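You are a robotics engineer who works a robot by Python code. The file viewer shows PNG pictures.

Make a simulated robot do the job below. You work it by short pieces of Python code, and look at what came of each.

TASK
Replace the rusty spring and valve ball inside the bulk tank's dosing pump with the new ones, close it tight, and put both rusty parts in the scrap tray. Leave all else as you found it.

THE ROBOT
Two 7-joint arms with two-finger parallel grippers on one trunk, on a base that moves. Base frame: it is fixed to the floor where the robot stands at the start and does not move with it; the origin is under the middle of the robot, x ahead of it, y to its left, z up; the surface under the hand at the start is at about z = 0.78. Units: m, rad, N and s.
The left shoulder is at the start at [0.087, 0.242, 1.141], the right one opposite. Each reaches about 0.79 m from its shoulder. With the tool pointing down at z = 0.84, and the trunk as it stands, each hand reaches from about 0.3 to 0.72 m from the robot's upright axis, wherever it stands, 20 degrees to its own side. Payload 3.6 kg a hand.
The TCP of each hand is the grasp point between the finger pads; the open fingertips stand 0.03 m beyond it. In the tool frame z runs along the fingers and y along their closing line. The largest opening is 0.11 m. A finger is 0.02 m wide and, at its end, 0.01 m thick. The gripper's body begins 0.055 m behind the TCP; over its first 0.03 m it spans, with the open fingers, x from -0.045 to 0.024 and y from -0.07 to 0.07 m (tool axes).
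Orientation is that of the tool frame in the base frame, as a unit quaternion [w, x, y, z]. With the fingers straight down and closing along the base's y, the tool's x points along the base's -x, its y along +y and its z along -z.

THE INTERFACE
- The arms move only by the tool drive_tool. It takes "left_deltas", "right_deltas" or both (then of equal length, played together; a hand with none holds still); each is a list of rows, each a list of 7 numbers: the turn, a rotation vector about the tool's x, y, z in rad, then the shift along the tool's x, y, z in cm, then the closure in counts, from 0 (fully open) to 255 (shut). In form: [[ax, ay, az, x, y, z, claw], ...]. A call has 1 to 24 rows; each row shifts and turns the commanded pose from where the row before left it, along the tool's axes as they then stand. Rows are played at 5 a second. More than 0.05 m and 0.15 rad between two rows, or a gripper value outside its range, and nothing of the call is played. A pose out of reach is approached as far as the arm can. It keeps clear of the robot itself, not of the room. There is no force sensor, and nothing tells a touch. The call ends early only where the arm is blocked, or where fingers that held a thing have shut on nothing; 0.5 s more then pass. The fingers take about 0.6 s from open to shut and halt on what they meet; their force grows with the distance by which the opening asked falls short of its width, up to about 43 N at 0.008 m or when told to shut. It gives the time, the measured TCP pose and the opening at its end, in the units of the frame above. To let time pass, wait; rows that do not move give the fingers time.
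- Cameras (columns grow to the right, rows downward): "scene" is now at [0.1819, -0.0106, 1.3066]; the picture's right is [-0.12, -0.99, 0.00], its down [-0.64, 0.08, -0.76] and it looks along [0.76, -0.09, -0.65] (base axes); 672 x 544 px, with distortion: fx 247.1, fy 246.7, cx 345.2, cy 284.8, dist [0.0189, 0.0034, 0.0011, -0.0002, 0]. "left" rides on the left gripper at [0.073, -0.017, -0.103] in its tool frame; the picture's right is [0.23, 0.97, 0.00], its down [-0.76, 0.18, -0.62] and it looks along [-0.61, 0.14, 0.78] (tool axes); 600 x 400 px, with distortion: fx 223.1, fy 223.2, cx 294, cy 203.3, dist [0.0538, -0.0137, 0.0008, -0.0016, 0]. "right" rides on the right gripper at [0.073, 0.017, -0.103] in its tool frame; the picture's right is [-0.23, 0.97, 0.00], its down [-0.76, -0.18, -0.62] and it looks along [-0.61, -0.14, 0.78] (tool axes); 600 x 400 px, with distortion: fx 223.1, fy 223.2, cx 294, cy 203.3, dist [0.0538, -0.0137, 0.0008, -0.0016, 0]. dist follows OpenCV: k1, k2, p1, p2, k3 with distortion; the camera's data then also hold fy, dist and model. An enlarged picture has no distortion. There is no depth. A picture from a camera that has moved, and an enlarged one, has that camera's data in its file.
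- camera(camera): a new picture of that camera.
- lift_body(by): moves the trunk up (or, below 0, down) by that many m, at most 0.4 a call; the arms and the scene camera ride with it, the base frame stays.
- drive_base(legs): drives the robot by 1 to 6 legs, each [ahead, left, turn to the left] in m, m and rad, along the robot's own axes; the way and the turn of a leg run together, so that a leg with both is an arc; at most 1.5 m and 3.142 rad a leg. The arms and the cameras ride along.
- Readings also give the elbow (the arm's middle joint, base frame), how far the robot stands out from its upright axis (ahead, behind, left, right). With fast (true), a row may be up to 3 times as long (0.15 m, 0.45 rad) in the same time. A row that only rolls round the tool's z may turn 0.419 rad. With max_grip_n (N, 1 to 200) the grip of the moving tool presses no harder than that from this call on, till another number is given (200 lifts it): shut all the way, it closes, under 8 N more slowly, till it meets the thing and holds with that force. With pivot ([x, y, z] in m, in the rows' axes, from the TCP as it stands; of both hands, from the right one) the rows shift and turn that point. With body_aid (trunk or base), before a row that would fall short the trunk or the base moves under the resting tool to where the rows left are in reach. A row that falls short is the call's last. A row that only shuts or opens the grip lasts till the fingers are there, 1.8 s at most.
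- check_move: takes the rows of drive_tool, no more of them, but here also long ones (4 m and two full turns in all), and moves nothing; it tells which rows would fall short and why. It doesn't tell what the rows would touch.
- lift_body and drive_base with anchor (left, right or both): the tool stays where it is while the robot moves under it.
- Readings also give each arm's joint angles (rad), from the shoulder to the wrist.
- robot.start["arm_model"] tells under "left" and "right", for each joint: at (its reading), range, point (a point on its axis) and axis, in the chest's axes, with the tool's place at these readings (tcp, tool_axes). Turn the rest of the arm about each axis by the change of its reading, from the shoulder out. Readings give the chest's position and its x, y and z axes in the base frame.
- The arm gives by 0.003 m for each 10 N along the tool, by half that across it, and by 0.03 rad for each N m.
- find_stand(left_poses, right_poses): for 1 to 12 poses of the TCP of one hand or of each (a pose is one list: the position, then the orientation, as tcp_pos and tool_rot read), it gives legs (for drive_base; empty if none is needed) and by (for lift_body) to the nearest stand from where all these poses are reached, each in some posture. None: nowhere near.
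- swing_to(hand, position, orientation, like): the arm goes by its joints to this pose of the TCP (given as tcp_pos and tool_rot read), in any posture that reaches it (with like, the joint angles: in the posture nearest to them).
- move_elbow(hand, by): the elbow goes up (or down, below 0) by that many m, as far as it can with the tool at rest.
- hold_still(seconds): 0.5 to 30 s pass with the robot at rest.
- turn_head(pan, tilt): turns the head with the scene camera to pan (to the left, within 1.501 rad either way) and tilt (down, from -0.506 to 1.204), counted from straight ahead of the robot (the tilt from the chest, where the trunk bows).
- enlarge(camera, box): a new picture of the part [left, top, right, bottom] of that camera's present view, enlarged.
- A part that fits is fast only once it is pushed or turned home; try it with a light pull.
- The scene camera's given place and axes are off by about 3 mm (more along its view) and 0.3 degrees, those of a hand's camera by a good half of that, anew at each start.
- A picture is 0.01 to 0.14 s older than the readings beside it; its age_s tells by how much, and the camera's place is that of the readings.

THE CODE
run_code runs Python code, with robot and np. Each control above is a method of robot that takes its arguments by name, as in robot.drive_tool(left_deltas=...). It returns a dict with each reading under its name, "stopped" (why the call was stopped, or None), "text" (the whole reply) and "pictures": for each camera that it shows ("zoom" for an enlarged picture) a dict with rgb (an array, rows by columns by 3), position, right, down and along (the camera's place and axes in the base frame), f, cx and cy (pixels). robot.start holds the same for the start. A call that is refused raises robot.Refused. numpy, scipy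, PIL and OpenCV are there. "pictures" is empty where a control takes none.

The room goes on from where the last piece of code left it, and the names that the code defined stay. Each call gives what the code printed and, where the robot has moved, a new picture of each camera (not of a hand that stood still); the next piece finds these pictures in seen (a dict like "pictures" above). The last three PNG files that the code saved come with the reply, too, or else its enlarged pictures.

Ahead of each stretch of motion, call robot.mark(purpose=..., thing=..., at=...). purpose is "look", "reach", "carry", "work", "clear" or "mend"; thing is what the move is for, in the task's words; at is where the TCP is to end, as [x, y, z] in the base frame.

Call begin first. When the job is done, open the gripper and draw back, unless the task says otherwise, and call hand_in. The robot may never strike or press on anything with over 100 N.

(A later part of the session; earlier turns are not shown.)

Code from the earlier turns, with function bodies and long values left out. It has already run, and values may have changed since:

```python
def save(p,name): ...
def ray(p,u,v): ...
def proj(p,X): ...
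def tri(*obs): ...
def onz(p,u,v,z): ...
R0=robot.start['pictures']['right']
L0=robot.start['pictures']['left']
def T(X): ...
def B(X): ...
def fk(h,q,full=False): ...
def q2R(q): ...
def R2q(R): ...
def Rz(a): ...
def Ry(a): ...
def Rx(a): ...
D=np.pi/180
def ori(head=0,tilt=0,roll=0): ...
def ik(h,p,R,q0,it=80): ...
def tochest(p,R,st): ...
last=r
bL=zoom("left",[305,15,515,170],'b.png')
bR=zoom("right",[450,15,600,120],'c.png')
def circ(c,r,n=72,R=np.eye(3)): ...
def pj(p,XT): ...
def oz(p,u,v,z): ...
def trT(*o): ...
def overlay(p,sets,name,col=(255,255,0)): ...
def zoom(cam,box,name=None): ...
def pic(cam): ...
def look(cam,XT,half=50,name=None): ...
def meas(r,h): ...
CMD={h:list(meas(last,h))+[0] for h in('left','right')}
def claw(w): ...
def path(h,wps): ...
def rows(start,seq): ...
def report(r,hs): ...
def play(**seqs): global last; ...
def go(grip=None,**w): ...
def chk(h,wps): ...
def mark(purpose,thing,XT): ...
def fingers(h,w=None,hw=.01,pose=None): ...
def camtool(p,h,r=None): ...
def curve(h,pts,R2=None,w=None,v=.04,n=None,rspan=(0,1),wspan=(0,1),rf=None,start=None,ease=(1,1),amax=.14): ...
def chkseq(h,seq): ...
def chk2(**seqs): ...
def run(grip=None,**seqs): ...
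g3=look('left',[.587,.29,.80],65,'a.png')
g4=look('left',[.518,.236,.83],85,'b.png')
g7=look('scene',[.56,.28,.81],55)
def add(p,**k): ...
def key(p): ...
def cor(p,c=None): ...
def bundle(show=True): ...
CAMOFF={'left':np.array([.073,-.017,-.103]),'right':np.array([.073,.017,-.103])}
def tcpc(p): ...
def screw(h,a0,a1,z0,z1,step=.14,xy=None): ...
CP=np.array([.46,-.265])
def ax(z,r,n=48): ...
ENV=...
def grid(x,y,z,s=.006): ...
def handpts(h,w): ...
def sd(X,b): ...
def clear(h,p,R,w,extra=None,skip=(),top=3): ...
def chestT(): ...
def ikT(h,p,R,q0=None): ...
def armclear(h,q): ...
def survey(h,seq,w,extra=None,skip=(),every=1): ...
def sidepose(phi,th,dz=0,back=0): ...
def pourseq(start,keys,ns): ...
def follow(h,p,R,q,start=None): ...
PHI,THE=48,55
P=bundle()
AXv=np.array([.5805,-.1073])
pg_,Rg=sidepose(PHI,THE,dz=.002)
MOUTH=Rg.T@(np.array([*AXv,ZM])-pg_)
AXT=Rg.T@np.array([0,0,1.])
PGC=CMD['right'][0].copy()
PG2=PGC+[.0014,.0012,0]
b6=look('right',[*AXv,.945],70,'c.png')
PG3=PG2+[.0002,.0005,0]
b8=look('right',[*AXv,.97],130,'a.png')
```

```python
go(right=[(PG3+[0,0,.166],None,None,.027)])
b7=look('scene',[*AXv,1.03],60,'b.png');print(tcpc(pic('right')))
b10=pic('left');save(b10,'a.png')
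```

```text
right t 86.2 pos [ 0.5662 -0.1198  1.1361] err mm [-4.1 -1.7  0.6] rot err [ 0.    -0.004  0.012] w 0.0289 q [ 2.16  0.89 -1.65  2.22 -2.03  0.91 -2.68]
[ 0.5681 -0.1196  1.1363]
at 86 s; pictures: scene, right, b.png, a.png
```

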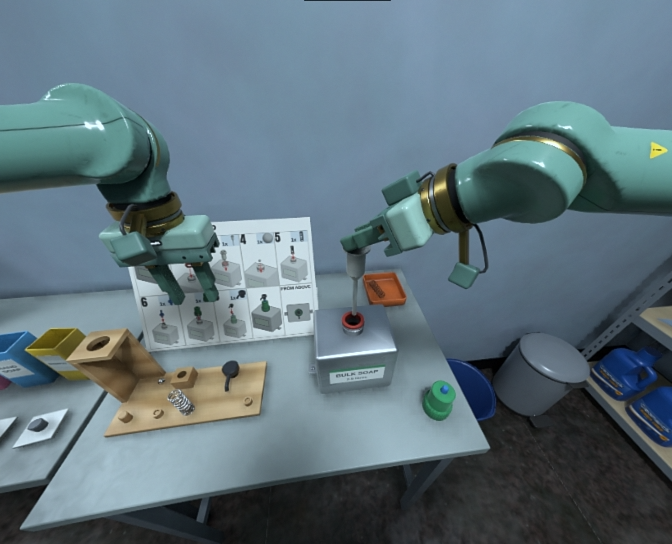

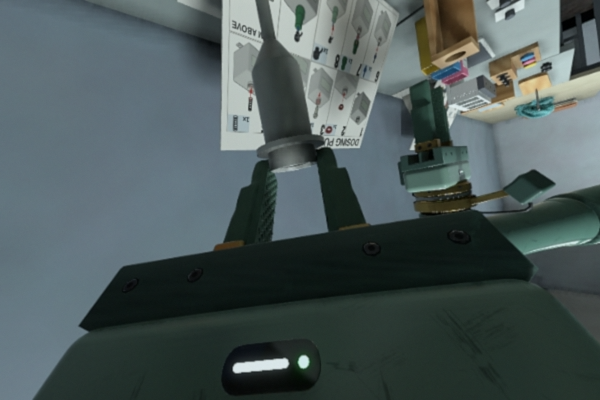

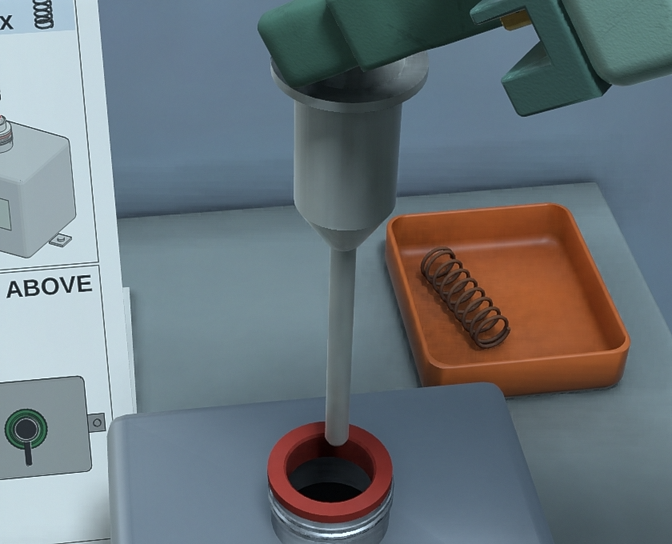

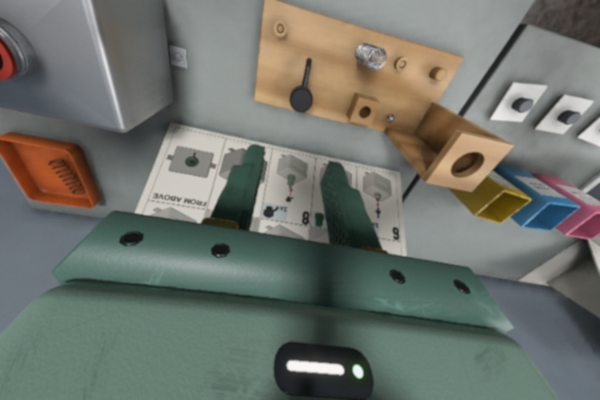

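```python
BODY=(np.vstack([ax(z,r,10) for z,r in [(.9554,.0152),(.943,.022),(.92,.0152),(.895,.0152),(.88,.006)]+[(z,.004) for z in np.linspace(.87,.792,8)]])-pg_)@Rg
ENV['neck']=([.558,-.13,.9],[.603,-.085,.942]);ENV['oldspring']=([.78,-.24,.78],[.855,-.2,.807])
m0=CMD['right'][0]+Rg@MOUTH
keys=[(m0,PHI,THE,0),([.69,-.21,1.105],32,55,15),([.79,-.248,.98],24,59,60),([.818,-.254,.86],22,60,100),([.818,-.254,.836],22,61,125),([.812,-.252,.83],23,62,155)]
sq=pourseq(255,keys,[5,7,6,4,4])
q=last['right_joint angles']
for i,s in enumerate(sq):
    q,e=ikT('right',s[0],s[1],q);print(i,np.round(s[0]+s[1]@MOUTH,3),'elev',round(np.arcsin((s[1]@AXT)[2])/D),clear('right',s[0],s[1],.03,BODY,top=3),armclear('right',q),np.round(q,1),round(e,3))
rr=np.array(rows(CMD['right'],sq));print(np.linalg.norm(rr[:,:3],axis=1).max(),np.linalg.norm(rr[:,3:6],axis=1).max())
chk2(right=sq)
```

```text
0 [ 0.605 -0.134  1.119] elev 88 [(0.0135, 'load', 'neck'), (0.0393, 'load', 'tank'), (0.1341, 'load', 'sheet2')] (0.233, 'neck') [ 2.1  0.9 -1.7  2.2 -2.   0.9 -2.7] 0.0
1 [ 0.628 -0.159  1.117] elev 86 [(0.0266, 'load', 'neck'), (0.0374, 'load', 'tank'), (0.1335, 'load', 'sheet2')] (0.236, 'neck') [ 2.1  0.9 -1.7  2.1 -2.   0.9 -2.7] 0.0
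2 [ 0.651 -0.18   1.114] elev 84 [(0.0347, 'load', 'tank'), (0.049, 'load', 'neck'), (0.1353, 'load', 'sheet2')] (0.238, 'neck') [ 2.1  1.  -1.7  2.  -2.1  0.9 -2.6] 0.0
3 [ 0.671 -0.198  1.11 ] elev 81 [(0.0346, 'load', 'tank'), (0.0682, 'load', 'neck'), (0.1369, 'load', 'sheet2')] (0.241, 'neck') [ 2.1  1.  -1.7  2.  -2.1  0.9 -2.6] 0.0
4 [ 0.69  -0.21   1.105] elev 78 [(0.0407, 'load', 'tank'), (0.0825, 'load', 'neck'), (0.1351, 'load', 'sheet2')] (0.241, 'neck') [ 2.1  1.  -1.7  1.9 -2.1  0.9 -2.5] 0.0
5 [ 0.708 -0.218  1.097] elev 74 [(0.0495, 'load', 'tank'), (0.0943, 'load', 'neck'), (0.1298, 'load', 'sheet2')] (0.235, 'tank') [ 2.   0.9 -1.7  1.9 -2.1  0.9 -2.5] 0.0
6 [ 0.725 -0.226  1.083] elev 69 [(0.0611, 'load', 'tank'), (0.1066, 'load', 'neck'), (0.1227, 'load', 'sheet2')] (0.223, 'tank') [ 2.   0.9 -1.7  1.8 -2.1  0.9 -2.3] 0.0
7 [ 0.741 -0.232  1.065] elev 64 [(0.0763, 'load', 'tank'), (0.112, 'load', 'trayl'), (0.112, 'load', 'trayn')] (0.207, 'tank') [ 1.9  0.9 -1.7  1.8 -2.2  0.8 -2.2] 0.0
8 [ 0.757 -0.238  1.044] elev 58 [(0.0934, 'load', 'tank'), (0.0986, 'load', 'trayl'), (0.0986, 'load', 'trayn')] (0.188, 'tank') [ 1.9  0.9 -1.6  1.7 -2.2  0.8 -2.1] 0.0
9 [ 0.77  -0.242  1.022] elev 52 [(0.0902, 'load', 'trayl'), (0.0902, 'load', 'trayn'), (0.0943, 'load', 'sheet2')] (0.169, 'tank') [ 1.8  0.9 -1.6  1.7 -2.3  0.7 -1.9] 0.0
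10 [ 0.782 -0.246  1.   ] elev 46 [(0.0846, 'load', 'sheet2'), (0.0848, 'load', 'sheet1'), (0.0863, 'load', 'trayl')] (0.151, 'tank') [ 1.7  0.9 -1.6  1.6 -2.3  0.7 -1.8] 0.0
11 [ 0.79  -0.248  0.98 ] elev 40 [(0.0759, 'load', 'sheet1'), (0.0759, 'load', 'sheet2'), (0.0853, 'cam', 'tank')] (0.136, 'tank') [ 1.6  0.8 -1.5  1.6 -2.3  0.6 -1.6] 0.0
12 [ 0.797 -0.25   0.959] elev 35 [(0.0684, 'load', 'sheet1'), (0.0693, 'load', 'sheet2'), (0.0721, 'cam', 'tank')] (0.122, 'tank') [ 1.6  0.8 -1.5  1.5 -2.4  0.6 -1.5] 0.0
13 [ 0.803 -0.251  0.936] elev 30 [(0.06, 'cam', 'tank'), (0.0628, 'load', 'sheet1'), (0.0663, 'load', 'sheet2')] (0.108, 'tank') [ 1.5  0.8 -1.5  1.5 -2.4  0.6 -1.4] 0.0
14 [ 0.809 -0.252  0.913] elev 24 [(0.0524, 'cam', 'tank'), (0.0606, 'load', 'table'), (0.0608, 'load', 'sheet1')] (0.096, 'tank') [ 1.4  0.7 -1.4  1.4 -2.4  0.5 -1.3] 0.0
15 [ 0.814 -0.253  0.891] elev 19 [(0.047, 'load', 'trayl'), (0.0481, 'cam', 'tank'), (0.0501, 'load', 'oldspring')] (0.088, 'tank') [ 1.3  0.7 -1.4  1.3 -2.5  0.5 -1.2] 0.0
16 [ 0.817 -0.254  0.872] elev 14 [(0.0335, 'load', 'trayl'), (0.0364, 'load', 'oldspring'), (0.0399, 'fing', 'oldspring')] (0.083, 'tank') [ 1.3  0.7 -1.3  1.3 -2.5  0.5 -1.1] 0.0
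17 [ 0.818 -0.254  0.86 ] elev 9 [(0.0254, 'load', 'trayl'), (0.0279, 'fing', 'oldspring'), (0.0285, 'load', 'oldspring')] (0.08, 'tank') [ 1.2  0.7 -1.3  1.3 -2.5  0.5 -1.1] 0.0
18 [ 0.818 -0.254  0.852] elev 5 [(0.0202, 'fing', 'oldspring'), (0.0214, 'load', 'trayl'), (0.0225, 'load', 'oldspring')] (0.077, 'trayn') [ 1.2  0.7 -1.2  1.2 -2.5  0.5 -1. ] 0.0
19 [ 0.818 -0.254  0.845] elev 1 [(0.0138, 'fing', 'oldspring'), (0.016, 'load', 'oldspring'), (0.0187, 'load', 'trayl')] (0.071, 'trayn') [ 1.2  0.6 -1.2  1.2 -2.5  0.5 -0.9] 0.0
20 [ 0.818 -0.254  0.839] elev -3 [(0.009, 'fing', 'oldspring'), (0.0113, 'load', 'oldspring'), (0.0178, 'load', 'trayl')] (0.065, 'trayn') [ 1.1  0.6 -1.1  1.2 -2.5  0.5 -0.9] 0.0
21 [ 0.818 -0.254  0.836] elev -8 [(0.0057, 'fing', 'oldspring'), (0.0089, 'load', 'oldspring'), (0.0174, 'fing', 'trayn')] (0.062, 'trayn') [ 1.1  0.6 -1.1  1.2 -2.5  0.5 -0.8] 0.0
22 [ 0.817 -0.254  0.834] elev -12 [(0.0033, 'fing', 'oldspring'), (0.0078, 'load', 'oldspring'), (0.0149, 'fing', 'trayn')] (0.06, 'trayn') [ 1.1  0.6 -1.   1.2 -2.5  0.5 -0.7] 0.0
23 [ 0.816 -0.253  0.832] elev -16 [(0.0013, 'fing', 'oldspring'), (0.0074, 'load', 'oldspring'), (0.0131, 'fing', 'trayn')] (0.058, 'trayn') [ 1.   0.6 -1.   1.2 -2.5  0.5 -0.6] 0.0
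24 [ 0.814 -0.253  0.83 ] elev -20 [(-0.0003, 'fing', 'oldspring'), (0.0078, 'load', 'oldspring'), (0.0118, 'fing', 'trayn')] (0.058, 'trayn') [ 1.   0.6 -0.9  1.2 -2.5  0.5 -0.6] 0.0
25 [ 0.812 -0.252  0.83 ] elev -23 [(-0.0025, 'fing', 'oldspring'), (0.008, 'load', 'oldspring'), (0.0121, 'fing', 'trayn')] (0.058, 'trayn') [ 1.   0.6 -0.9  1.2 -2.5  0.5 -0.5] 0.0
0.1364736488088805 3.5403638292748996
26 every row is in reach
at 86 s; pictures: scene
```

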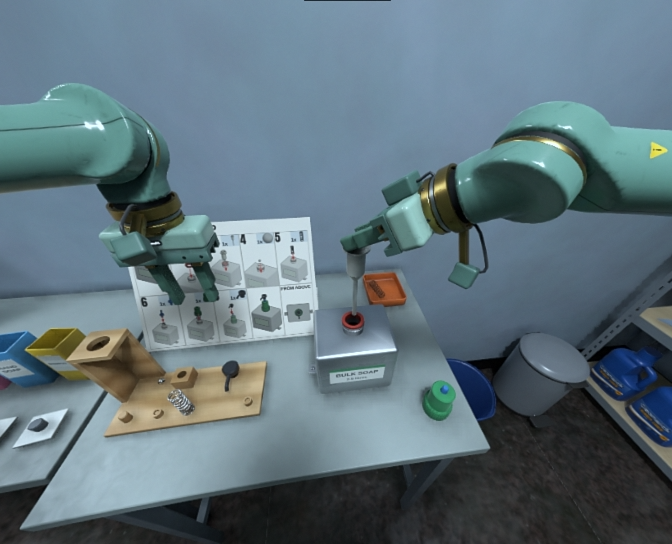

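```python
keys=[(m0,PHI,THE,0),([.69,-.21,1.105],32,55,15),([.79,-.246,.98],24,59,60),([.821,-.243,.857],22,60,100),([.823,-.241,.836],22,61,125),([.815,-.243,.835],24,62,155)]
sq=pourseq(255,keys,[5,7,6,4,4])
mark("carry","pump body with the rusty ball",sq[18][0])
run(right=sq[:19])
u1=zoom('right',[150,40,450,240],'a.png');u2=look('scene',[.82,-.21,.83],55,'b.png');u3=look('left',[.82,-.21,.83],75,'c.png');print(tcpc(u1))
```

```text
19 every row is in reach
right t 90.4 pos [ 0.807  -0.251   0.8586] err mm [1.  2.8 0.1] rot err [0.007 0.002 0.007] w 0.0289 q [ 1.19  0.61 -1.2   1.23 -2.49  0.48 -0.99]
[ 0.8073 -0.2509  0.8587]
at 90 s; pictures: scene, right, a.png, b.png, c.png
```

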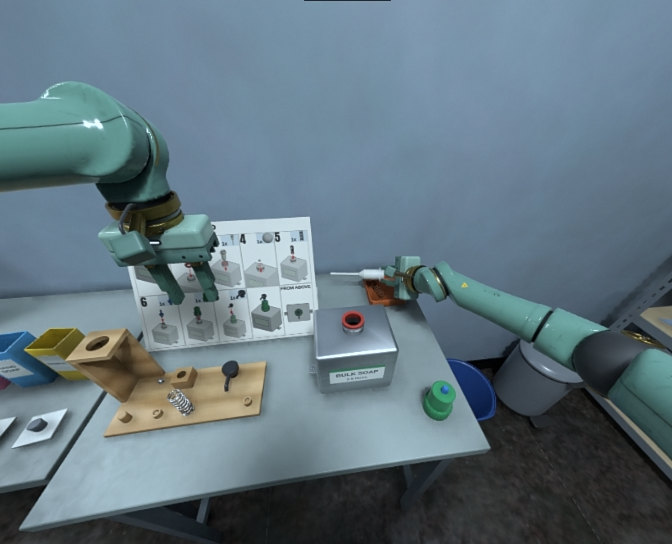

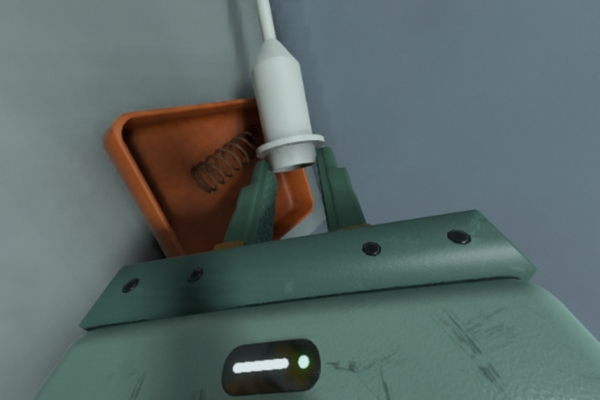

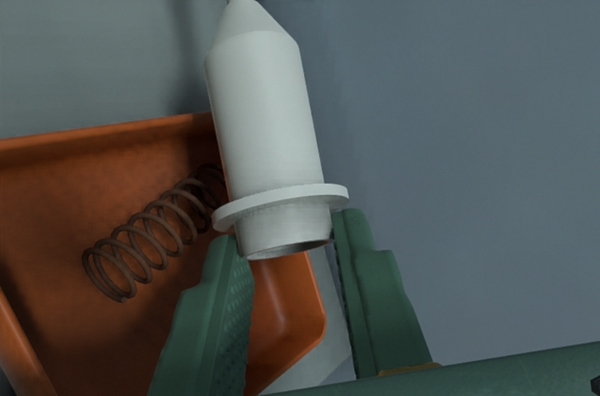

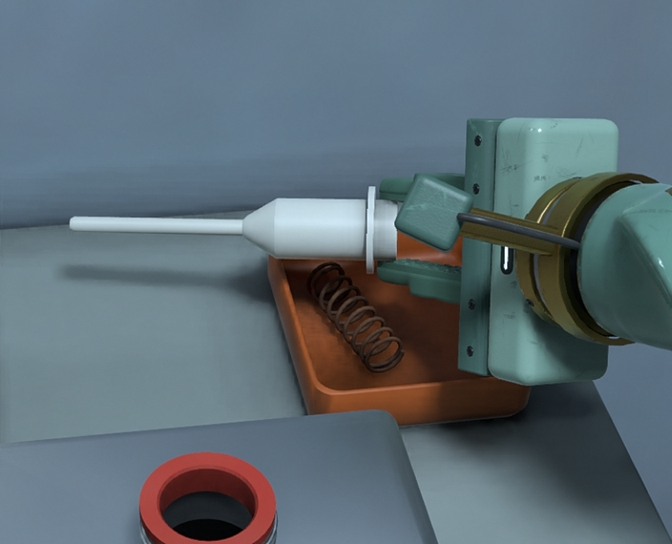

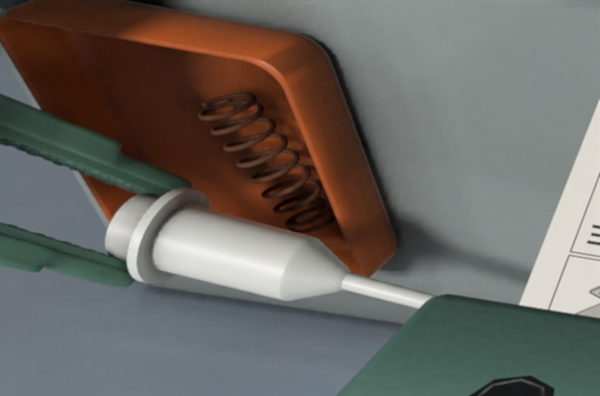

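```python
mark("work","rusty valve ball",sq[23][0])
run(right=sq[19:24])
u1=zoom('right',[130,60,430,260],'a.png');u2=look('scene',[.82,-.21,.83],55,'b.png');u3=look('left',[.82,-.23,.81],65,'c.png');print(tcpc(u1))
```

```text
5 every row is in reach
right t 91.8 pos [ 0.8039 -0.2484  0.8431] err mm [0.7 3.8 1.1] rot err [ 0.001 -0.002  0.01 ] w 0.0289 q [ 1.04  0.55 -0.96  1.2  -2.48  0.51 -0.66]
[ 0.8039 -0.2497  0.8434]
at 92 s; pictures: scene, right, a.png, b.png, c.png
```

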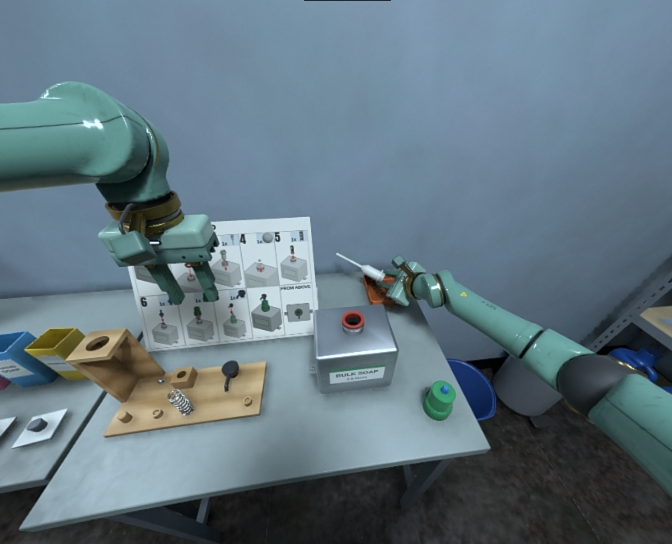

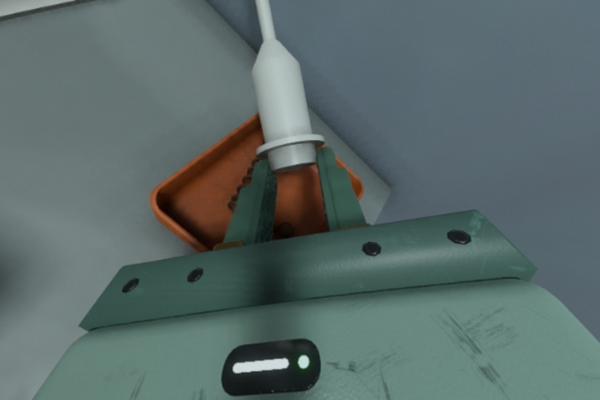

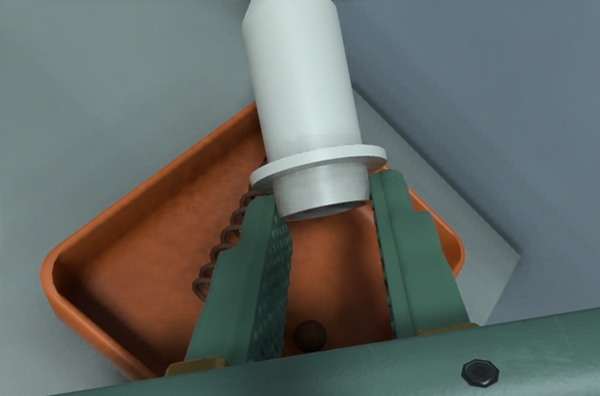

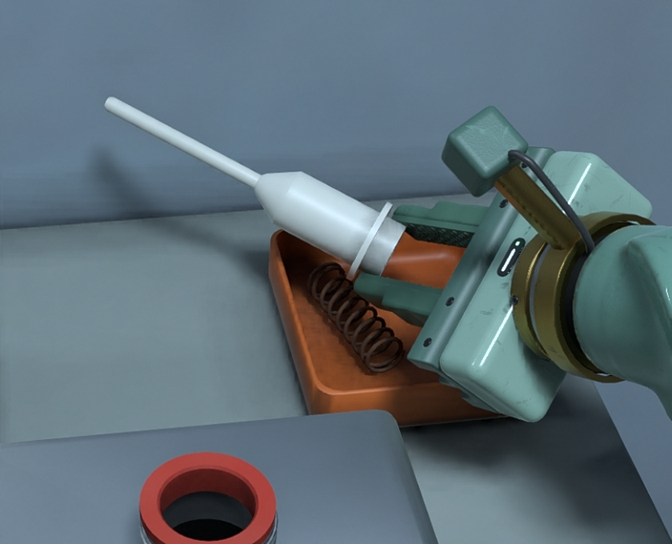

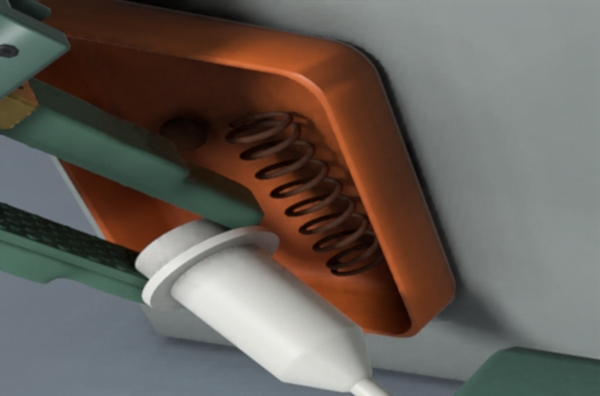

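```python
cur=CMD['right'][0]+CMD['right'][1]@MOUTH
from scipy.interpolate import PchipInterpolator
kk=PchipInterpolator(np.r_[0,np.cumsum([5,7,6,4,4])],np.array([[*k[0],*k[1:]] for k in keys]))(24)
back=pourseq(255,[(cur,*kk[3:]),([.818,-.245,.885],22,60,100),([.79,-.246,.99],24,59,60),([.69,-.21,1.105],32,55,15),(m0,PHI,THE,0)],[5,6,7,6])
rr=np.array(rows(CMD['right'],back));print(np.linalg.norm(rr[:,:3],axis=1).max(),np.linalg.norm(rr[:,3:6],axis=1).max(),min(clear('right',s[0],s[1],.03,BODY,top=1) for s in back))
mark("carry","pump body",pg_)
run(right=back)
b7=look('scene',[*AXv,1.03],60,'b.png');b8=pic('right');print(tcpc(b8))
```

```text
0.14308348464406664 2.9125036749642073 [(0.0055, 'fing', 'oldspring')]
24 every row is in reach
right t 97.2 pos [ 0.5702 -0.1151  1.1361] err mm [-0.1  3.   0.6] rot err [ 0.003 -0.004  0.007] w 0.0289 q [ 2.14  0.87 -1.62  2.21 -2.05  0.93 -2.68]
[ 0.5718 -0.1144  1.1373]
at 97 s; pictures: scene, right, b.png
```

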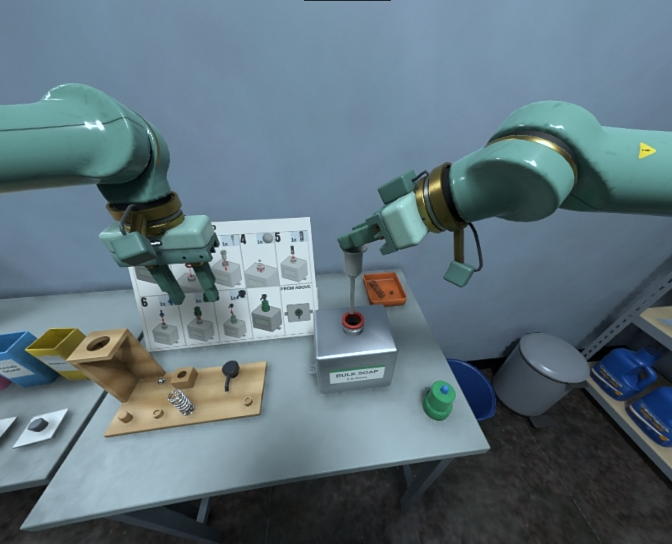

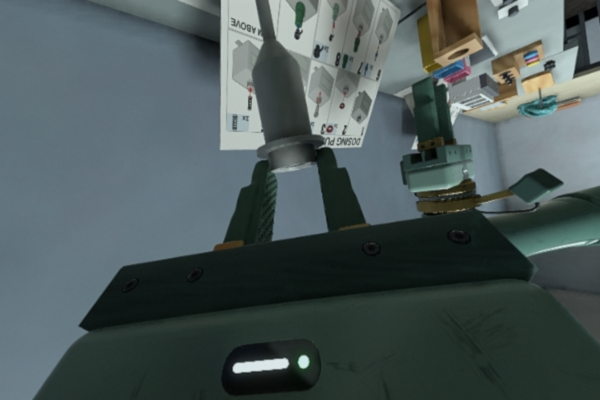

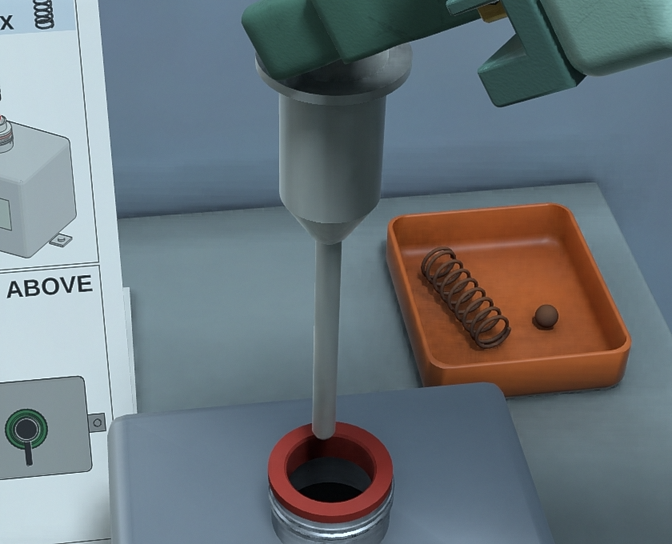

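```python
PG4=PGC+[.0006,-.0003,0]
run(right=curve('right',[PG4+[0,0,.054]],v=.03))
b8=look('right',[*AXv,.97],110,'a.png');b7=look('scene',[*AXv,.96],35,'b.png');print(tcpc(b8))
```

```text
6 every row is in reach
right t 98.7 pos [ 0.5667 -0.1174  1.0233] err mm [-2.6  2.7 -0.2] rot err [ 0.004 -0.003  0.005] w 0.0289 q [ 1.88  0.9  -1.74  2.29 -2.48  0.81 -2.45]
[ 0.5685 -0.118   1.023 ]
at 99 s; pictures: scene, right, a.png, b.png
```

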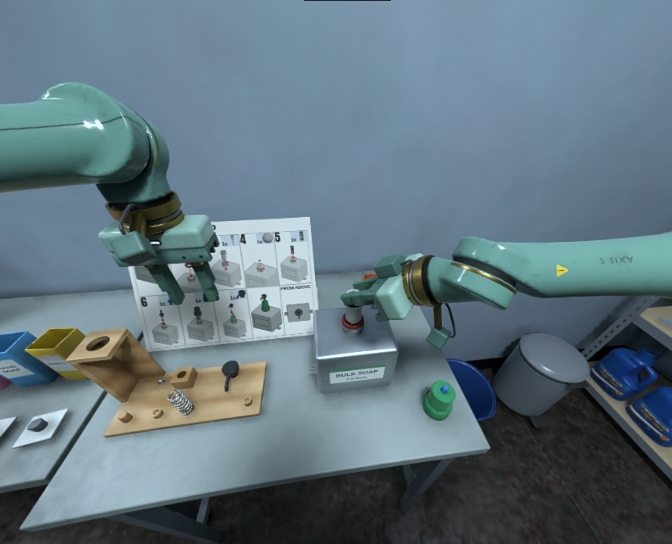

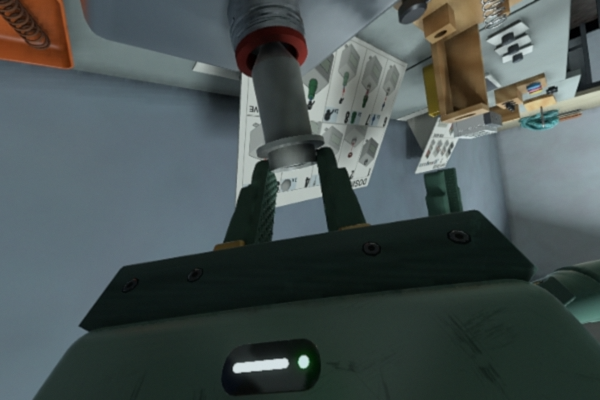

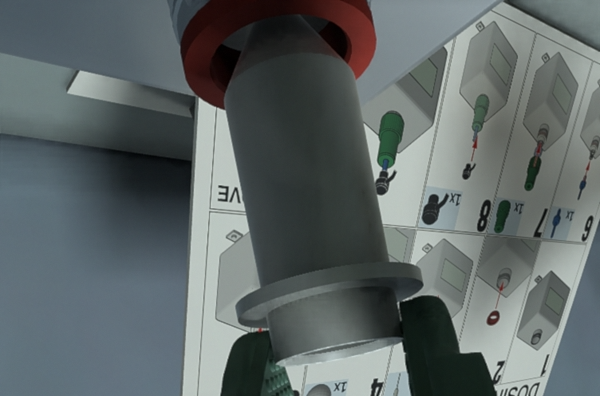

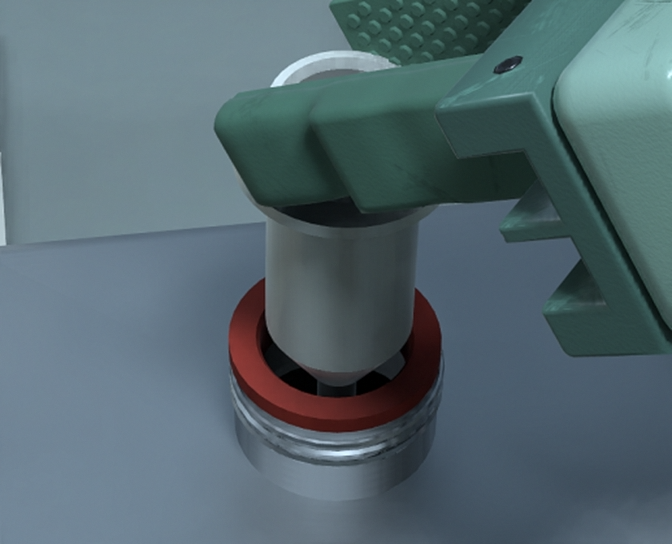

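```python
PG5=PG4+[.0012,0,0]
go(right=[(PG5+[0,0,.046],None,None,.008),(PG5+[-.0004,0,.008],None,None,.01),(PG5+[-.0004,0,-.001],None,None,.0045)])
b8=look('right',[*AXv,.945],70,'a.png');b7=look('scene',[*AXv,.95],30,'b.png');print(tcpc(b8))
```

```text
right t 100.7 pos [ 0.57   -0.1192  0.9708] err mm [-0.2  0.9  2.3] rot err [ 0.004 -0.001  0.007] w 0.0289 q [ 1.73  0.89 -1.76  2.25 -2.66  0.77 -2.4 ]
[ 0.571  -0.1197  0.972 ]
at 101 s; pictures: scene, right, a.png, b.png
```

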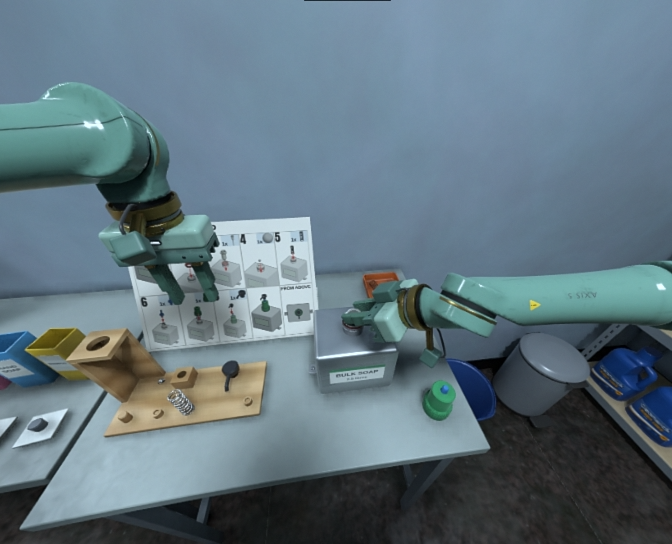

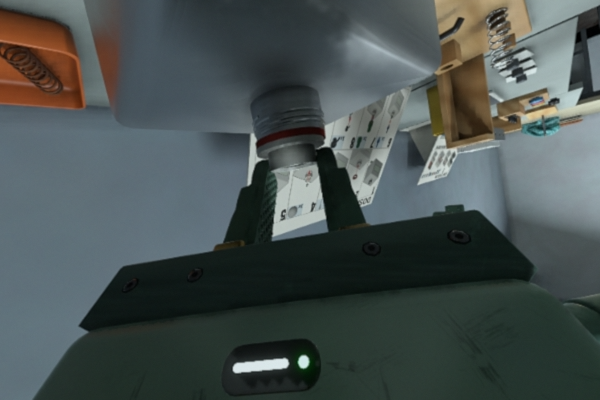

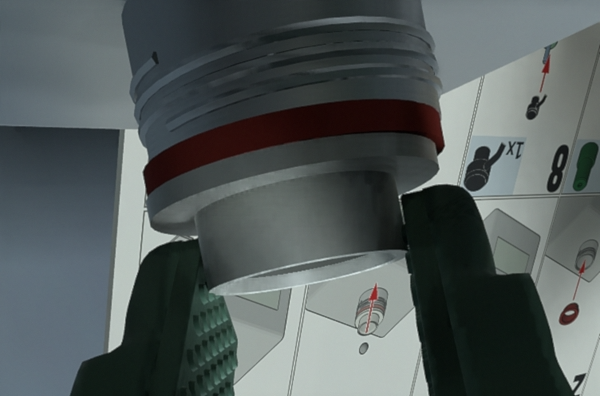

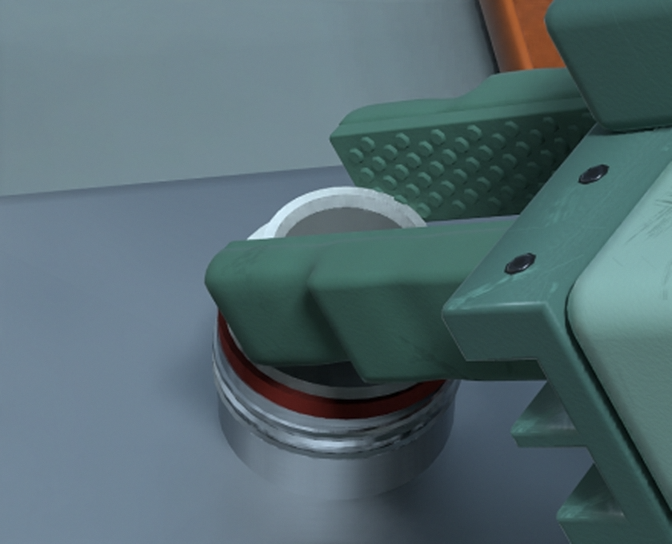

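```python
BALL=P['ball'].copy()
o,d1_=ray(g3,399,174);_,d2_=ray(g3,399,248);print('ball dia',np.arccos(d1_@d2_)*np.linalg.norm(B(BALL)-o))
for k in('board','block','bwall','lwall','top','spring','head'): ENV[k][1][2]+=.001
ZB=.7925
def ballpose(hd,tl,roll):
    R=ori(hd,tl,roll);s=-np.sign(R[2,0]) if abs(R[2,0])>1e-6 else 1
    t=np.arccos(-R[2,2]);m=.0052/(np.cos(t)+np.sin(t))
    loc=np.array([s*(.01-m),0,.03-m])
    return BALL-R@loc,R,loc
res=[]
for roll in(0,180):
  for hd in range(10,130,10):
    for tl in(10,15,20,25,30,35,40,45,50):
        p,R,loc=ballpose(hd,tl,roll);c=clear('left',p,R,.023,skip=('board','table','tank','collar','wall','trayn','trayf','trayl','trayr','neck','oldspring'),top=30)
        cf=min(x for x in c if x[1]=='fing');cb=min(x for x in c if x[1]!='fing')
        res.append((min(cf[0]*2,cb[0]),roll,hd,tl,cf,cb))
res.sort(reverse=True)
for roll in(0,180):
    for x in [x for x in res if x[1]==roll][:8]: print(x)
```

```text
ball dia 0.01311209773178603
(0.004, 0, 20, 35, (0.0036, 'fing', 'block'), (0.004, 'body', 'top'))
(0.0037, 0, 20, 40, (0.0022, 'fing', 'block'), (0.0037, 'body', 'spring'))
(0.0032, 0, 30, 35, (0.0024, 'fing', 'block'), (0.0032, 'cam', 'spring'))
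(0.0009, 0, 40, 30, (0.0013, 'fing', 'bwall'), (0.0009, 'body', 'top'))
(0.0002, 0, 40, 35, (0.0016, 'fing', 'bwall'), (0.0002, 'cam', 'spring'))
(-0.0, 0, 30, 40, (-0.0, 'fing', 'block'), (0.0021, 'cam', 'spring'))
(-0.0011, 0, 40, 40, (-0.0, 'fing', 'block'), (-0.0011, 'cam', 'spring'))
(-0.0015, 0, 10, 35, (0.0027, 'fing', 'bwall'), (-0.0015, 'body', 'lwall'))
(-0.0035, 180, 20, 45, (0.0013, 'fing', 'block'), (-0.0035, 'body', 'spring'))
(-0.0039, 180, 40, 30, (0.0013, 'fing', 'bwall'), (-0.0039, 'cam', 'top'))
(-0.0039, 180, 30, 30, (0.0035, 'fing', 'block'), (-0.0039, 'cam', 'top'))
(-0.0039, 180, 20, 30, (0.0046, 'fing', 'block'), (-0.0039, 'cam', 'top'))
(-0.0039, 180, 10, 30, (0.0023, 'fing', 'bwall'), (-0.0039, 'cam', 'top'))
(-0.004, 180, 40, 25, (0.0011, 'fing', 'bwall'), (-0.004, 'cam', 'top'))
(-0.0041, 180, 30, 25, (0.0046, 'fing', 'block'), (-0.0041, 'cam', 'bwall'))
(-0.0041, 180, 20, 25, (0.0046, 'fing', 'bwall'), (-0.0041, 'cam', 'bwall'))
at 101 s; pictures: none, as the robot has not moved
```

```python
def boxedges(lo,hi,n=14):
    o=[]
    for a in range(3):
        b,c=[i for i in range(3) if i!=a]
        for vb in(lo[b],hi[b]):
            for vc in(lo[c],hi[c]):
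                for t in np.linspace(lo[a],hi[a],n):
                    x=np.zeros(3);x[a]=t;x[b]=vb;x[c]=vc;o.append(x)
    return np.array(o)
pl,Rl=meas(last,'left')
v1=look('scene',pl+[0,0,.07],85);v2=look('right',pl+[-.02,0,.07],70)
Ac=camtool(L0,'left',robot.start)[1]
camb=CAMOFF['left']+boxedges([-.0125,-.0125,-.025],[.0125,.0125,0],7)@Ac.T
mdl=[pl+boxedges([-.024,-.06,-.105],[.024,.06,-.055])@Rl.T,pl+camb@Rl.T,pl+circ([0,0,-.13],.033,30)@Rl.T]
overlay(v1,mdl,'a.png');overlay(v2,mdl,'b.png')
pr,Rr=meas(last,'right');Acr=camtool(R0,'right',robot.start)[1]
v3=look('scene',pr-Rr[:,2]*.08,85)
overlay(v3,[pr+boxedges([-.024,-.06,-.105],[.024,.06,-.055])@Rr.T,pr+(CAMOFF['right']+boxedges([-.0125,-.0125,-.025],[.0125,.0125,0],7)@Acr.T)@Rr.T,pr+boxedges([-.045,-.02,-.11],[-.024,.02,-.07],7)@Rr.T],'c.png')
```

```text
at 101 s; pictures: a.png, b.png, c.png
```

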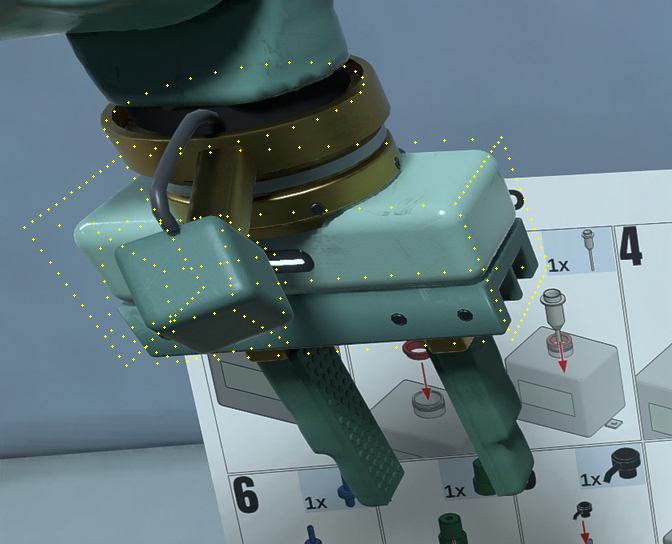

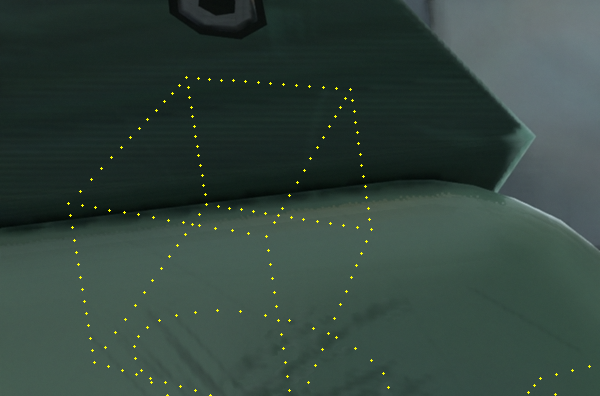

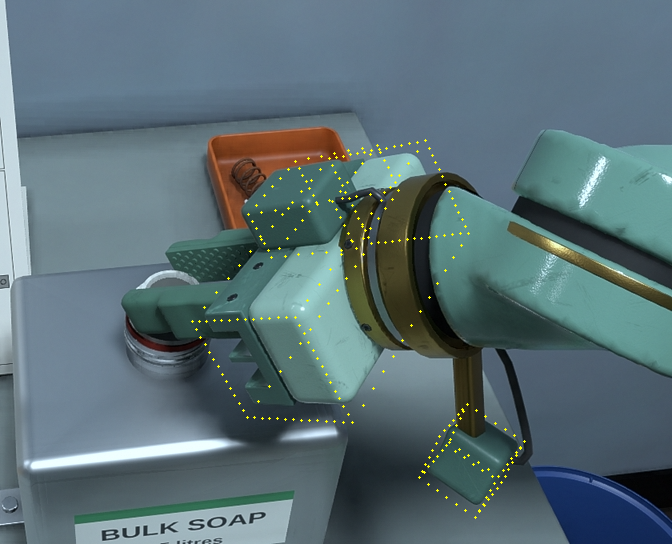

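```python
def shell(x,y,z,s):
    G=grid(x,y,z,s);lo=G.min(0);hi=G.max(0);return G[(np.isclose(G,lo)|np.isclose(G,hi)).any(1)]
from functools import lru_cache
@lru_cache(None)
def handpts(h,w):
    P_={}
    P_['fing']=np.vstack([np.vstack([shell((-.01,.01),(s*w/2,s*(w/2+.0105)),(.010,.03),.003),shell((-.011,.011),(s*w/2,s*(w/2+.015)),(-.055,.010),.004)]) for s in(-1,1)])
    P_['body']=np.vstack([shell((-.022,.022),(-.055,.055),(-.107,-.055),.005),shell((-.045,-.022),(-.022,.022),(-.108,-.068),.005)]+[circ([0,0,z],.037,30) for z in(-.11,-.12,-.13,-.14,-.15,-.165,-.18)])
    A=Ac if h=='left' else Acr;c=CAMOFF[h]
    P_['cam']=np.vstack([c+shell((-.013,.013),(-.013,.013),(-.026,.002),.004)@A.T]+[np.linspace([.036,dy,-.133+dz],[.082,c[1]+dy,-.118+dz],10) for dy in(-.008,.008) for dz in(-.004,.004)])
    return P_
_sd=sd
def sd(X,b):
    if len(b)==3:
        c,r,zt=b;d=np.stack([np.linalg.norm(X[:,:2]-c,axis=1)-r,X[:,2]-zt],1);return np.linalg.norm(np.maximum(d,0),axis=1)+np.minimum(d.max(1),0)
    lo,hi=np.array(b[0]),np.array(b[1]);d=np.maximum(lo-X,X-hi);return np.linalg.norm(np.maximum(d,0),axis=1)+np.minimum(d.max(1),0)
st,e=trT((g4,452,222),(g7,368,321),(bL,302,127),(bR,526,133));print('spring top',st,e)
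ENV['spring']=(st[:2],.0115,st[2]+.001)
NEAR=('block','bwall','lwall','top','spring','head','cup1','bigpeg')
def ballpose(hd,tl,side,roll=0):
    R=ori(hd,tl,roll)@Rx(side*D);s=-np.sign(R[2,0]);t=tl*D;m=.0050/(np.cos(t)+np.sin(t))
    loc=np.array([s*(.01-m),0,.03-m]);return BALL-R@loc,R,loc
SK=tuple(k for k in ENV if k not in NEAR)
res=[]
for hd in range(-10,100,5):
  for tl in range(15,56,4):
    for side in(-15,-10,-5,0,5,10,15):
        p,R,loc=ballpose(hd,tl,side);c=clear('left',p,R,.021,skip=SK,top=30)
        cf=min(x for x in c if x[1]=='fing');cb=[x for x in c if x[1]!='fing']
        res.append((min(cf[0]*2,cb[0][0]),hd,tl,side,cf,cb[:2]))
res.sort(reverse=True)
for side in(-15,-10,-5,0,5,10,15):
    for x in [x for x in res if x[3]==side][:3]: print(x)
```

```text
spring top [0.5161 0.2313 0.8593] [0.0006 0.0009 0.001  0.0006]
(0.003, 0, 31, -15, (0.0015, 'fing', 'bwall'), [(0.0035, 'body', 'spring'), (0.0124, 'body', 'top')])
(0.0022, 0, 27, -15, (0.0011, 'fing', 'bwall'), [(0.0028, 'body', 'top'), (0.0092, 'body', 'spring')])
(0.001, 5, 27, -15, (0.0005, 'fing', 'block'), [(0.0034, 'body', 'top'), (0.0149, 'body', 'spring')])
(0.0062, -10, 55, -10, (0.0031, 'fing', 'bwall'), [(0.0071, 'body', 'spring'), (0.0156, 'body', 'lwall')])
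(0.0044, -10, 51, -10, (0.0022, 'fing', 'bwall'), [(0.0068, 'body', 'spring'), (0.0111, 'body', 'lwall')])
(0.0043, 10, 27, -10, (0.0028, 'fing', 'block'), [(0.0043, 'body', 'top'), (0.014, 'body', 'bwall')])
(0.0066, -5, 55, -5, (0.0033, 'fing', 'bwall'), [(0.0092, 'body', 'spring'), (0.0153, 'body', 'lwall')])
(0.005, -5, 51, -5, (0.0025, 'fing', 'bwall'), [(0.0092, 'body', 'spring'), (0.0103, 'body', 'lwall')])
(0.004, 20, 35, -5, (0.002, 'fing', 'block'), [(0.004, 'body', 'top'), (0.0157, 'body', 'spring')])
(0.0072, 0, 55, 0, (0.0036, 'fing', 'bwall'), [(0.0111, 'body', 'spring'), (0.0159, 'body', 'lwall')])
(0.007, 20, 39, 0, (0.0035, 'fing', 'block'), [(0.0091, 'body', 'spring'), (0.0105, 'body', 'top')])
(0.0058, 0, 51, 0, (0.0029, 'fing', 'bwall'), [(0.0109, 'body', 'lwall'), (0.0111, 'body', 'spring')])
(0.0096, 25, 39, 5, (0.0048, 'fing', 'block'), [(0.0113, 'body', 'top'), (0.0119, 'body', 'spring')])
(0.0093, 20, 39, 5, (0.0048, 'fing', 'bwall'), [(0.0093, 'body', 'spring'), (0.0105, 'body', 'top')])
(0.0076, 5, 55, 5, (0.0038, 'fing', 'bwall'), [(0.012, 'body', 'spring'), (0.0169, 'body', 'lwall')])
(0.011, 25, 39, 10, (0.0055, 'fing', 'bwall'), [(0.0113, 'body', 'top'), (0.0121, 'body', 'spring')])
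(0.0106, 30, 39, 10, (0.0053, 'fing', 'bwall'), [(0.0128, 'body', 'top'), (0.0144, 'body', 'spring')])
(0.0082, 20, 39, 10, (0.0041, 'fing', 'bwall'), [(0.009, 'body', 'lwall'), (0.0106, 'body', 'top')])
(0.0114, 30, 39, 15, (0.0057, 'fing', 'bwall'), [(0.0129, 'body', 'top'), (0.0145, 'body', 'spring')])
(0.0096, 25, 39, 15, (0.0048, 'fing', 'bwall'), [(0.0114, 'body', 'top'), (0.0117, 'body', 'lwall')])
(0.0089, 35, 43, 15, (0.0046, 'fing', 'bwall'), [(0.0089, 'body', 'spring'), (0.0226, 'body', 'top')])
at 101 s; pictures: none, as the robot has not moved
```

```python
pb,Rb,LOC=ballpose(23,39,4);print(pb,LOC,clear('left',pb,Rb,.021,top=8))
sl=curve('left',[[.52,.23,1.02],pb-Rb[:,2]*.10+[0,0,.01],pb-Rb[:,2]*.028],Rb,w=.021,rspan=(0,.65),v=.03)
survey('left',sl,.021);print(clear('left',pb-Rb[:,2]*.014,Rb,.021,top=4))
PR=CMD['right'][0]+[-.0002,.0011,.001]
sr=curve('right',[PR-Rg[:,2]*.05+[0,0,.02],[.48,-.23,1.02],[*CP,.97],[*CP,.91]],ori(0,0,-10),w=.026,rspan=(.12,.8),wspan=(.4,1),start=(PR,Rg,claw(.046)),v=.035)
survey('right',sr,.046,skip=('collar','neck'))
chk2(left=sl+[(pb,Rb,claw(.021))],right=sr)
```

```text
[0.5751 0.3061 0.8233] [0.0064 0.     0.0264] [(0.0001, 'fing', 'board'), (0.0048, 'fing', 'block'), (0.0057, 'fing', 'bwall'), (0.0108, 'body', 'spring'), (0.011, 'body', 'top'), (0.0116, 'fing', 'table'), (0.0162, 'body', 'lwall'), (0.0279, 'fing', 'lwall')]
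0 [0.57  0.158 1.056] [(0.1306, 'body', 'sheet3'), (0.1369, 'fing', 'sheet2')] (0.148, 'sheet3') [ 2.2  0.7 -1.8  1.8  2.5 -1.9  1.7] 0.0
1 [0.557 0.176 1.046] [(0.133, 'fing', 'top'), (0.1378, 'fing', 'bwall')] (0.163, 'sheet3') [ 2.2  0.8 -1.8  2.   2.3 -1.8  1.7] 0.0
2 [0.544 0.198 1.032] [(0.1073, 'fing', 'top'), (0.117, 'fing', 'bwall')] (0.181, 'sheet3') [ 2.2  1.  -1.8  2.1  2.2 -1.8  1.8] 0.0
3 [0.532 0.219 1.015] [(0.0813, 'fing', 'top'), (0.0985, 'fing', 'bwall')] (0.174, 'top') [ 2.2  1.1 -1.8  2.3  2.  -1.7  1.9] 0.0
4 [0.523 0.238 0.996] [(0.0557, 'fing', 'top'), (0.0837, 'fing', 'bwall')] (0.154, 'top') [ 2.1  1.2 -1.9  2.4  1.8 -1.7  2. ] 0.0
5 [0.518 0.255 0.973] [(0.0343, 'fing', 'top'), (0.0741, 'fing', 'bwall')] (0.134, 'top') [ 2.   1.2 -1.9  2.4  1.6 -1.7  2.1] 0.0
6 [0.518 0.268 0.947] [(0.0237, 'fing', 'top'), (0.0595, 'fing', 'spring')] (0.112, 'top') [ 2.   1.3 -2.   2.5  1.3 -1.7  2.2] 0.002
7 [0.522 0.279 0.921] [(0.0295, 'fing', 'top'), (0.0425, 'fing', 'spring')] (0.092, 'top') [ 1.9  1.3 -2.   2.5  1.1 -1.6  2.2] 0.0
8 [0.531 0.288 0.895] [(0.0345, 'fing', 'spring'), (0.0368, 'fing', 'top')] (0.069, 'top') [ 1.8  1.3 -2.   2.4  1.  -1.5  2.2] 0.0
9 [0.543 0.296 0.869] [(0.0194, 'fing', 'block'), (0.0209, 'body', 'top')] (0.047, 'top') [ 1.8  1.3 -2.1  2.3  0.9 -1.4  2.2] 0.0
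10 [0.554 0.3   0.852] [(0.0094, 'fing', 'block'), (0.0106, 'body', 'top')] (0.033, 'top') [ 1.7  1.2 -2.1  2.2  0.8 -1.4  2.2] 0.0
11 [0.558 0.301 0.845] [(0.0092, 'fing', 'block'), (0.011, 'body', 'top')] (0.027, 'top') [ 1.7  1.2 -2.1  2.2  0.8 -1.3  2.2] 0.0
[(0.0047, 'fing', 'block'), (0.0109, 'body', 'spring'), (0.011, 'fing', 'board'), (0.0113, 'body', 'top')]
0 [ 0.566 -0.123  0.975] [(0.034, 'fing', 'tank'), (0.065, 'cam', 'tank')] (0.086, 'tank') [ 1.7  0.9 -1.8  2.3 -2.6  0.8 -2.4] 0.0
1 [ 0.557 -0.133  0.989] [(0.0475, 'fing', 'tank'), (0.0838, 'cam', 'tank')] (0.102, 'tank') [ 1.8  1.  -1.8  2.3 -2.6  0.8 -2.4] 0.0
2 [ 0.546 -0.147  1.002] [(0.0586, 'fing', 'tank'), (0.1048, 'body', 'tank')] (0.127, 'tank') [ 1.9  1.  -1.8  2.4 -2.5  0.9 -2.5] 0.0
3 [ 0.533 -0.162  1.012] [(0.066, 'fing', 'tank'), (0.1235, 'body', 'tank')] (0.15, 'tank') [ 2.   1.  -1.8  2.4 -2.3  1.  -2.5] 0.0
4 [ 0.519 -0.179  1.018] [(0.0706, 'fing', 'tank'), (0.1399, 'body', 'tank')] (0.168, 'tank') [ 2.1  1.  -1.8  2.4 -2.2  1.1 -2.5] 0.0
5 [ 0.506 -0.197  1.019] [(0.0747, 'fing', 'tank'), (0.1532, 'body', 'tank')] (0.18, 'tank') [ 2.1  1.  -1.8  2.4 -2.1  1.3 -2.5] 0.0
6 [ 0.492 -0.215  1.017] [(0.0795, 'fing', 'tank'), (0.1627, 'body', 'tank')] (0.188, 'tank') [ 2.2  1.  -1.8  2.4 -2.   1.4 -2.6] 0.0
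7 [ 0.48  -0.232  1.01 ] [(0.0778, 'fing', 'tank'), (0.1617, 'body', 'tank')] (0.189, 'tank') [ 2.2  1.  -1.9  2.4 -2.   1.5 -2.6] 0.0
8 [ 0.47  -0.247  0.996] [(0.0734, 'fing', 'tank'), (0.1494, 'body', 'tank')] (0.181, 'tank') [ 2.2  1.  -1.9  2.4 -2.   1.6 -2.6] 0.0
9 [ 0.465 -0.257  0.976] [(0.0686, 'fing', 'tank'), (0.1278, 'body', 'tank')] (0.163, 'tank') [ 2.2  1.  -1.9  2.3 -1.9  1.6 -2.5] 0.0
10 [ 0.462 -0.262  0.955] [(0.0678, 'fing', 'tank'), (0.1056, 'body', 'tank')] (0.143, 'tank') [ 2.1  1.  -2.   2.3 -2.   1.6 -2.5] 0.0
11 [ 0.46  -0.264  0.932] [(0.0672, 'fing', 'tank'), (0.0877, 'body', 'tank')] (0.125, 'tank') [ 2.1  1.  -2.   2.3 -2.   1.6 -2.5] 0.0
12 [ 0.46  -0.265  0.917] [(0.0676, 'fing', 'tank'), (0.0758, 'body', 'tank')] (0.113, 'tank') [ 2.   1.  -2.   2.3 -2.   1.5 -2.5] 0.0
13 [ 0.46  -0.265  0.91 ] [(0.0676, 'fing', 'tank'), (0.071, 'body', 'tank')] (0.107, 'tank') [ 2.   1.  -2.   2.3 -2.1  1.5 -2.5] 0.0
14 every row is in reach
at 101 s; pictures: scene
```

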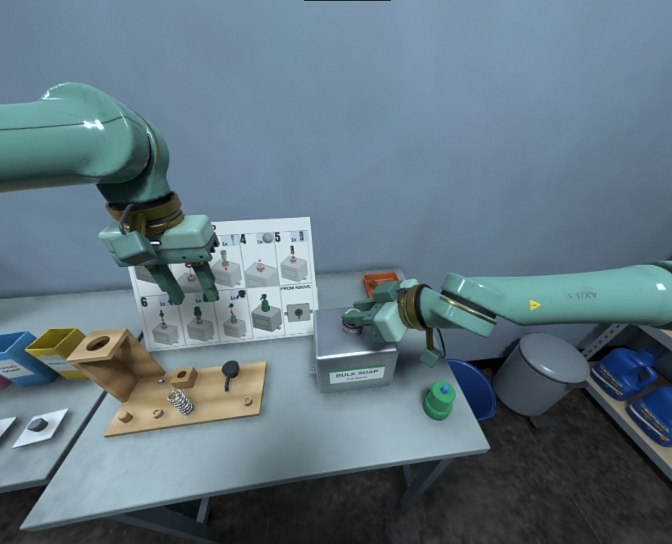

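```python
go(right=[(PR,None,None,.003)])
mark("clear","pump body",[*CP,.91])
go(right=[(None,None,.046)])
sl=curve('left',[[.525,.23,1.02],pb-Rb[:,2]*.095+[0,0,.01],pb-Rb[:,2]*.04],Rb,w=.021,rspan=(0,.7),v=.03,n=len(sr))
mark("reach","new valve ball",pb)
run(left=sl,right=sr)
w1=look('left',BALL,90);w2=look('scene',[.56,.29,.86],75,'b.png');w3=look('scene',[*AXv,.95],30,'c.png');print(tcpc(w1),CMD['left'][0])
overlay(w1,[fingers('left'),circ(BALL,.0065,20),[P[k] for k in('b_nl','b_fl','wall_foot','wall_corner','lwall_foot')]],'a.png',(0,255,255))
```

```text
right t 101.1 pos [ 0.5696 -0.1188  0.9707] err mm [-0.3  0.2  1.2] rot err [ 0.003 -0.001  0.005] w 0.0289 q [ 1.73  0.89 -1.76  2.26 -2.66  0.77 -2.39]
right t 101.7 pos [ 0.5692 -0.1184  0.9703] err mm [-0.7  0.5  0.8] rot err [0.003 0.001 0.006] w 0.0461 q [ 1.73  0.89 -1.76  2.26 -2.67  0.77 -2.39]
14 every row is in reach
left t 105.0 pos [0.5496 0.2973 0.8545] err mm [-1.3 -1.6  0.2] rot err [0.001 0.003 0.   ] w 0.0226 q [ 1.68  1.24 -2.02  2.26  0.86 -1.39  2.16]
right t 105.0 pos [ 0.4609 -0.2625  0.9115] err mm [0.9 2.5 1.5] rot err [0.002 0.002 0.01 ] w 0.0259 q [ 2.01  0.96 -2.01  2.3  -2.07  1.55 -2.47]
[0.5505 0.2988 0.8554] [0.5509 0.2989 0.8543]
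at 105 s; pictures: scene, right, left, b.png, c.png, a.png
```

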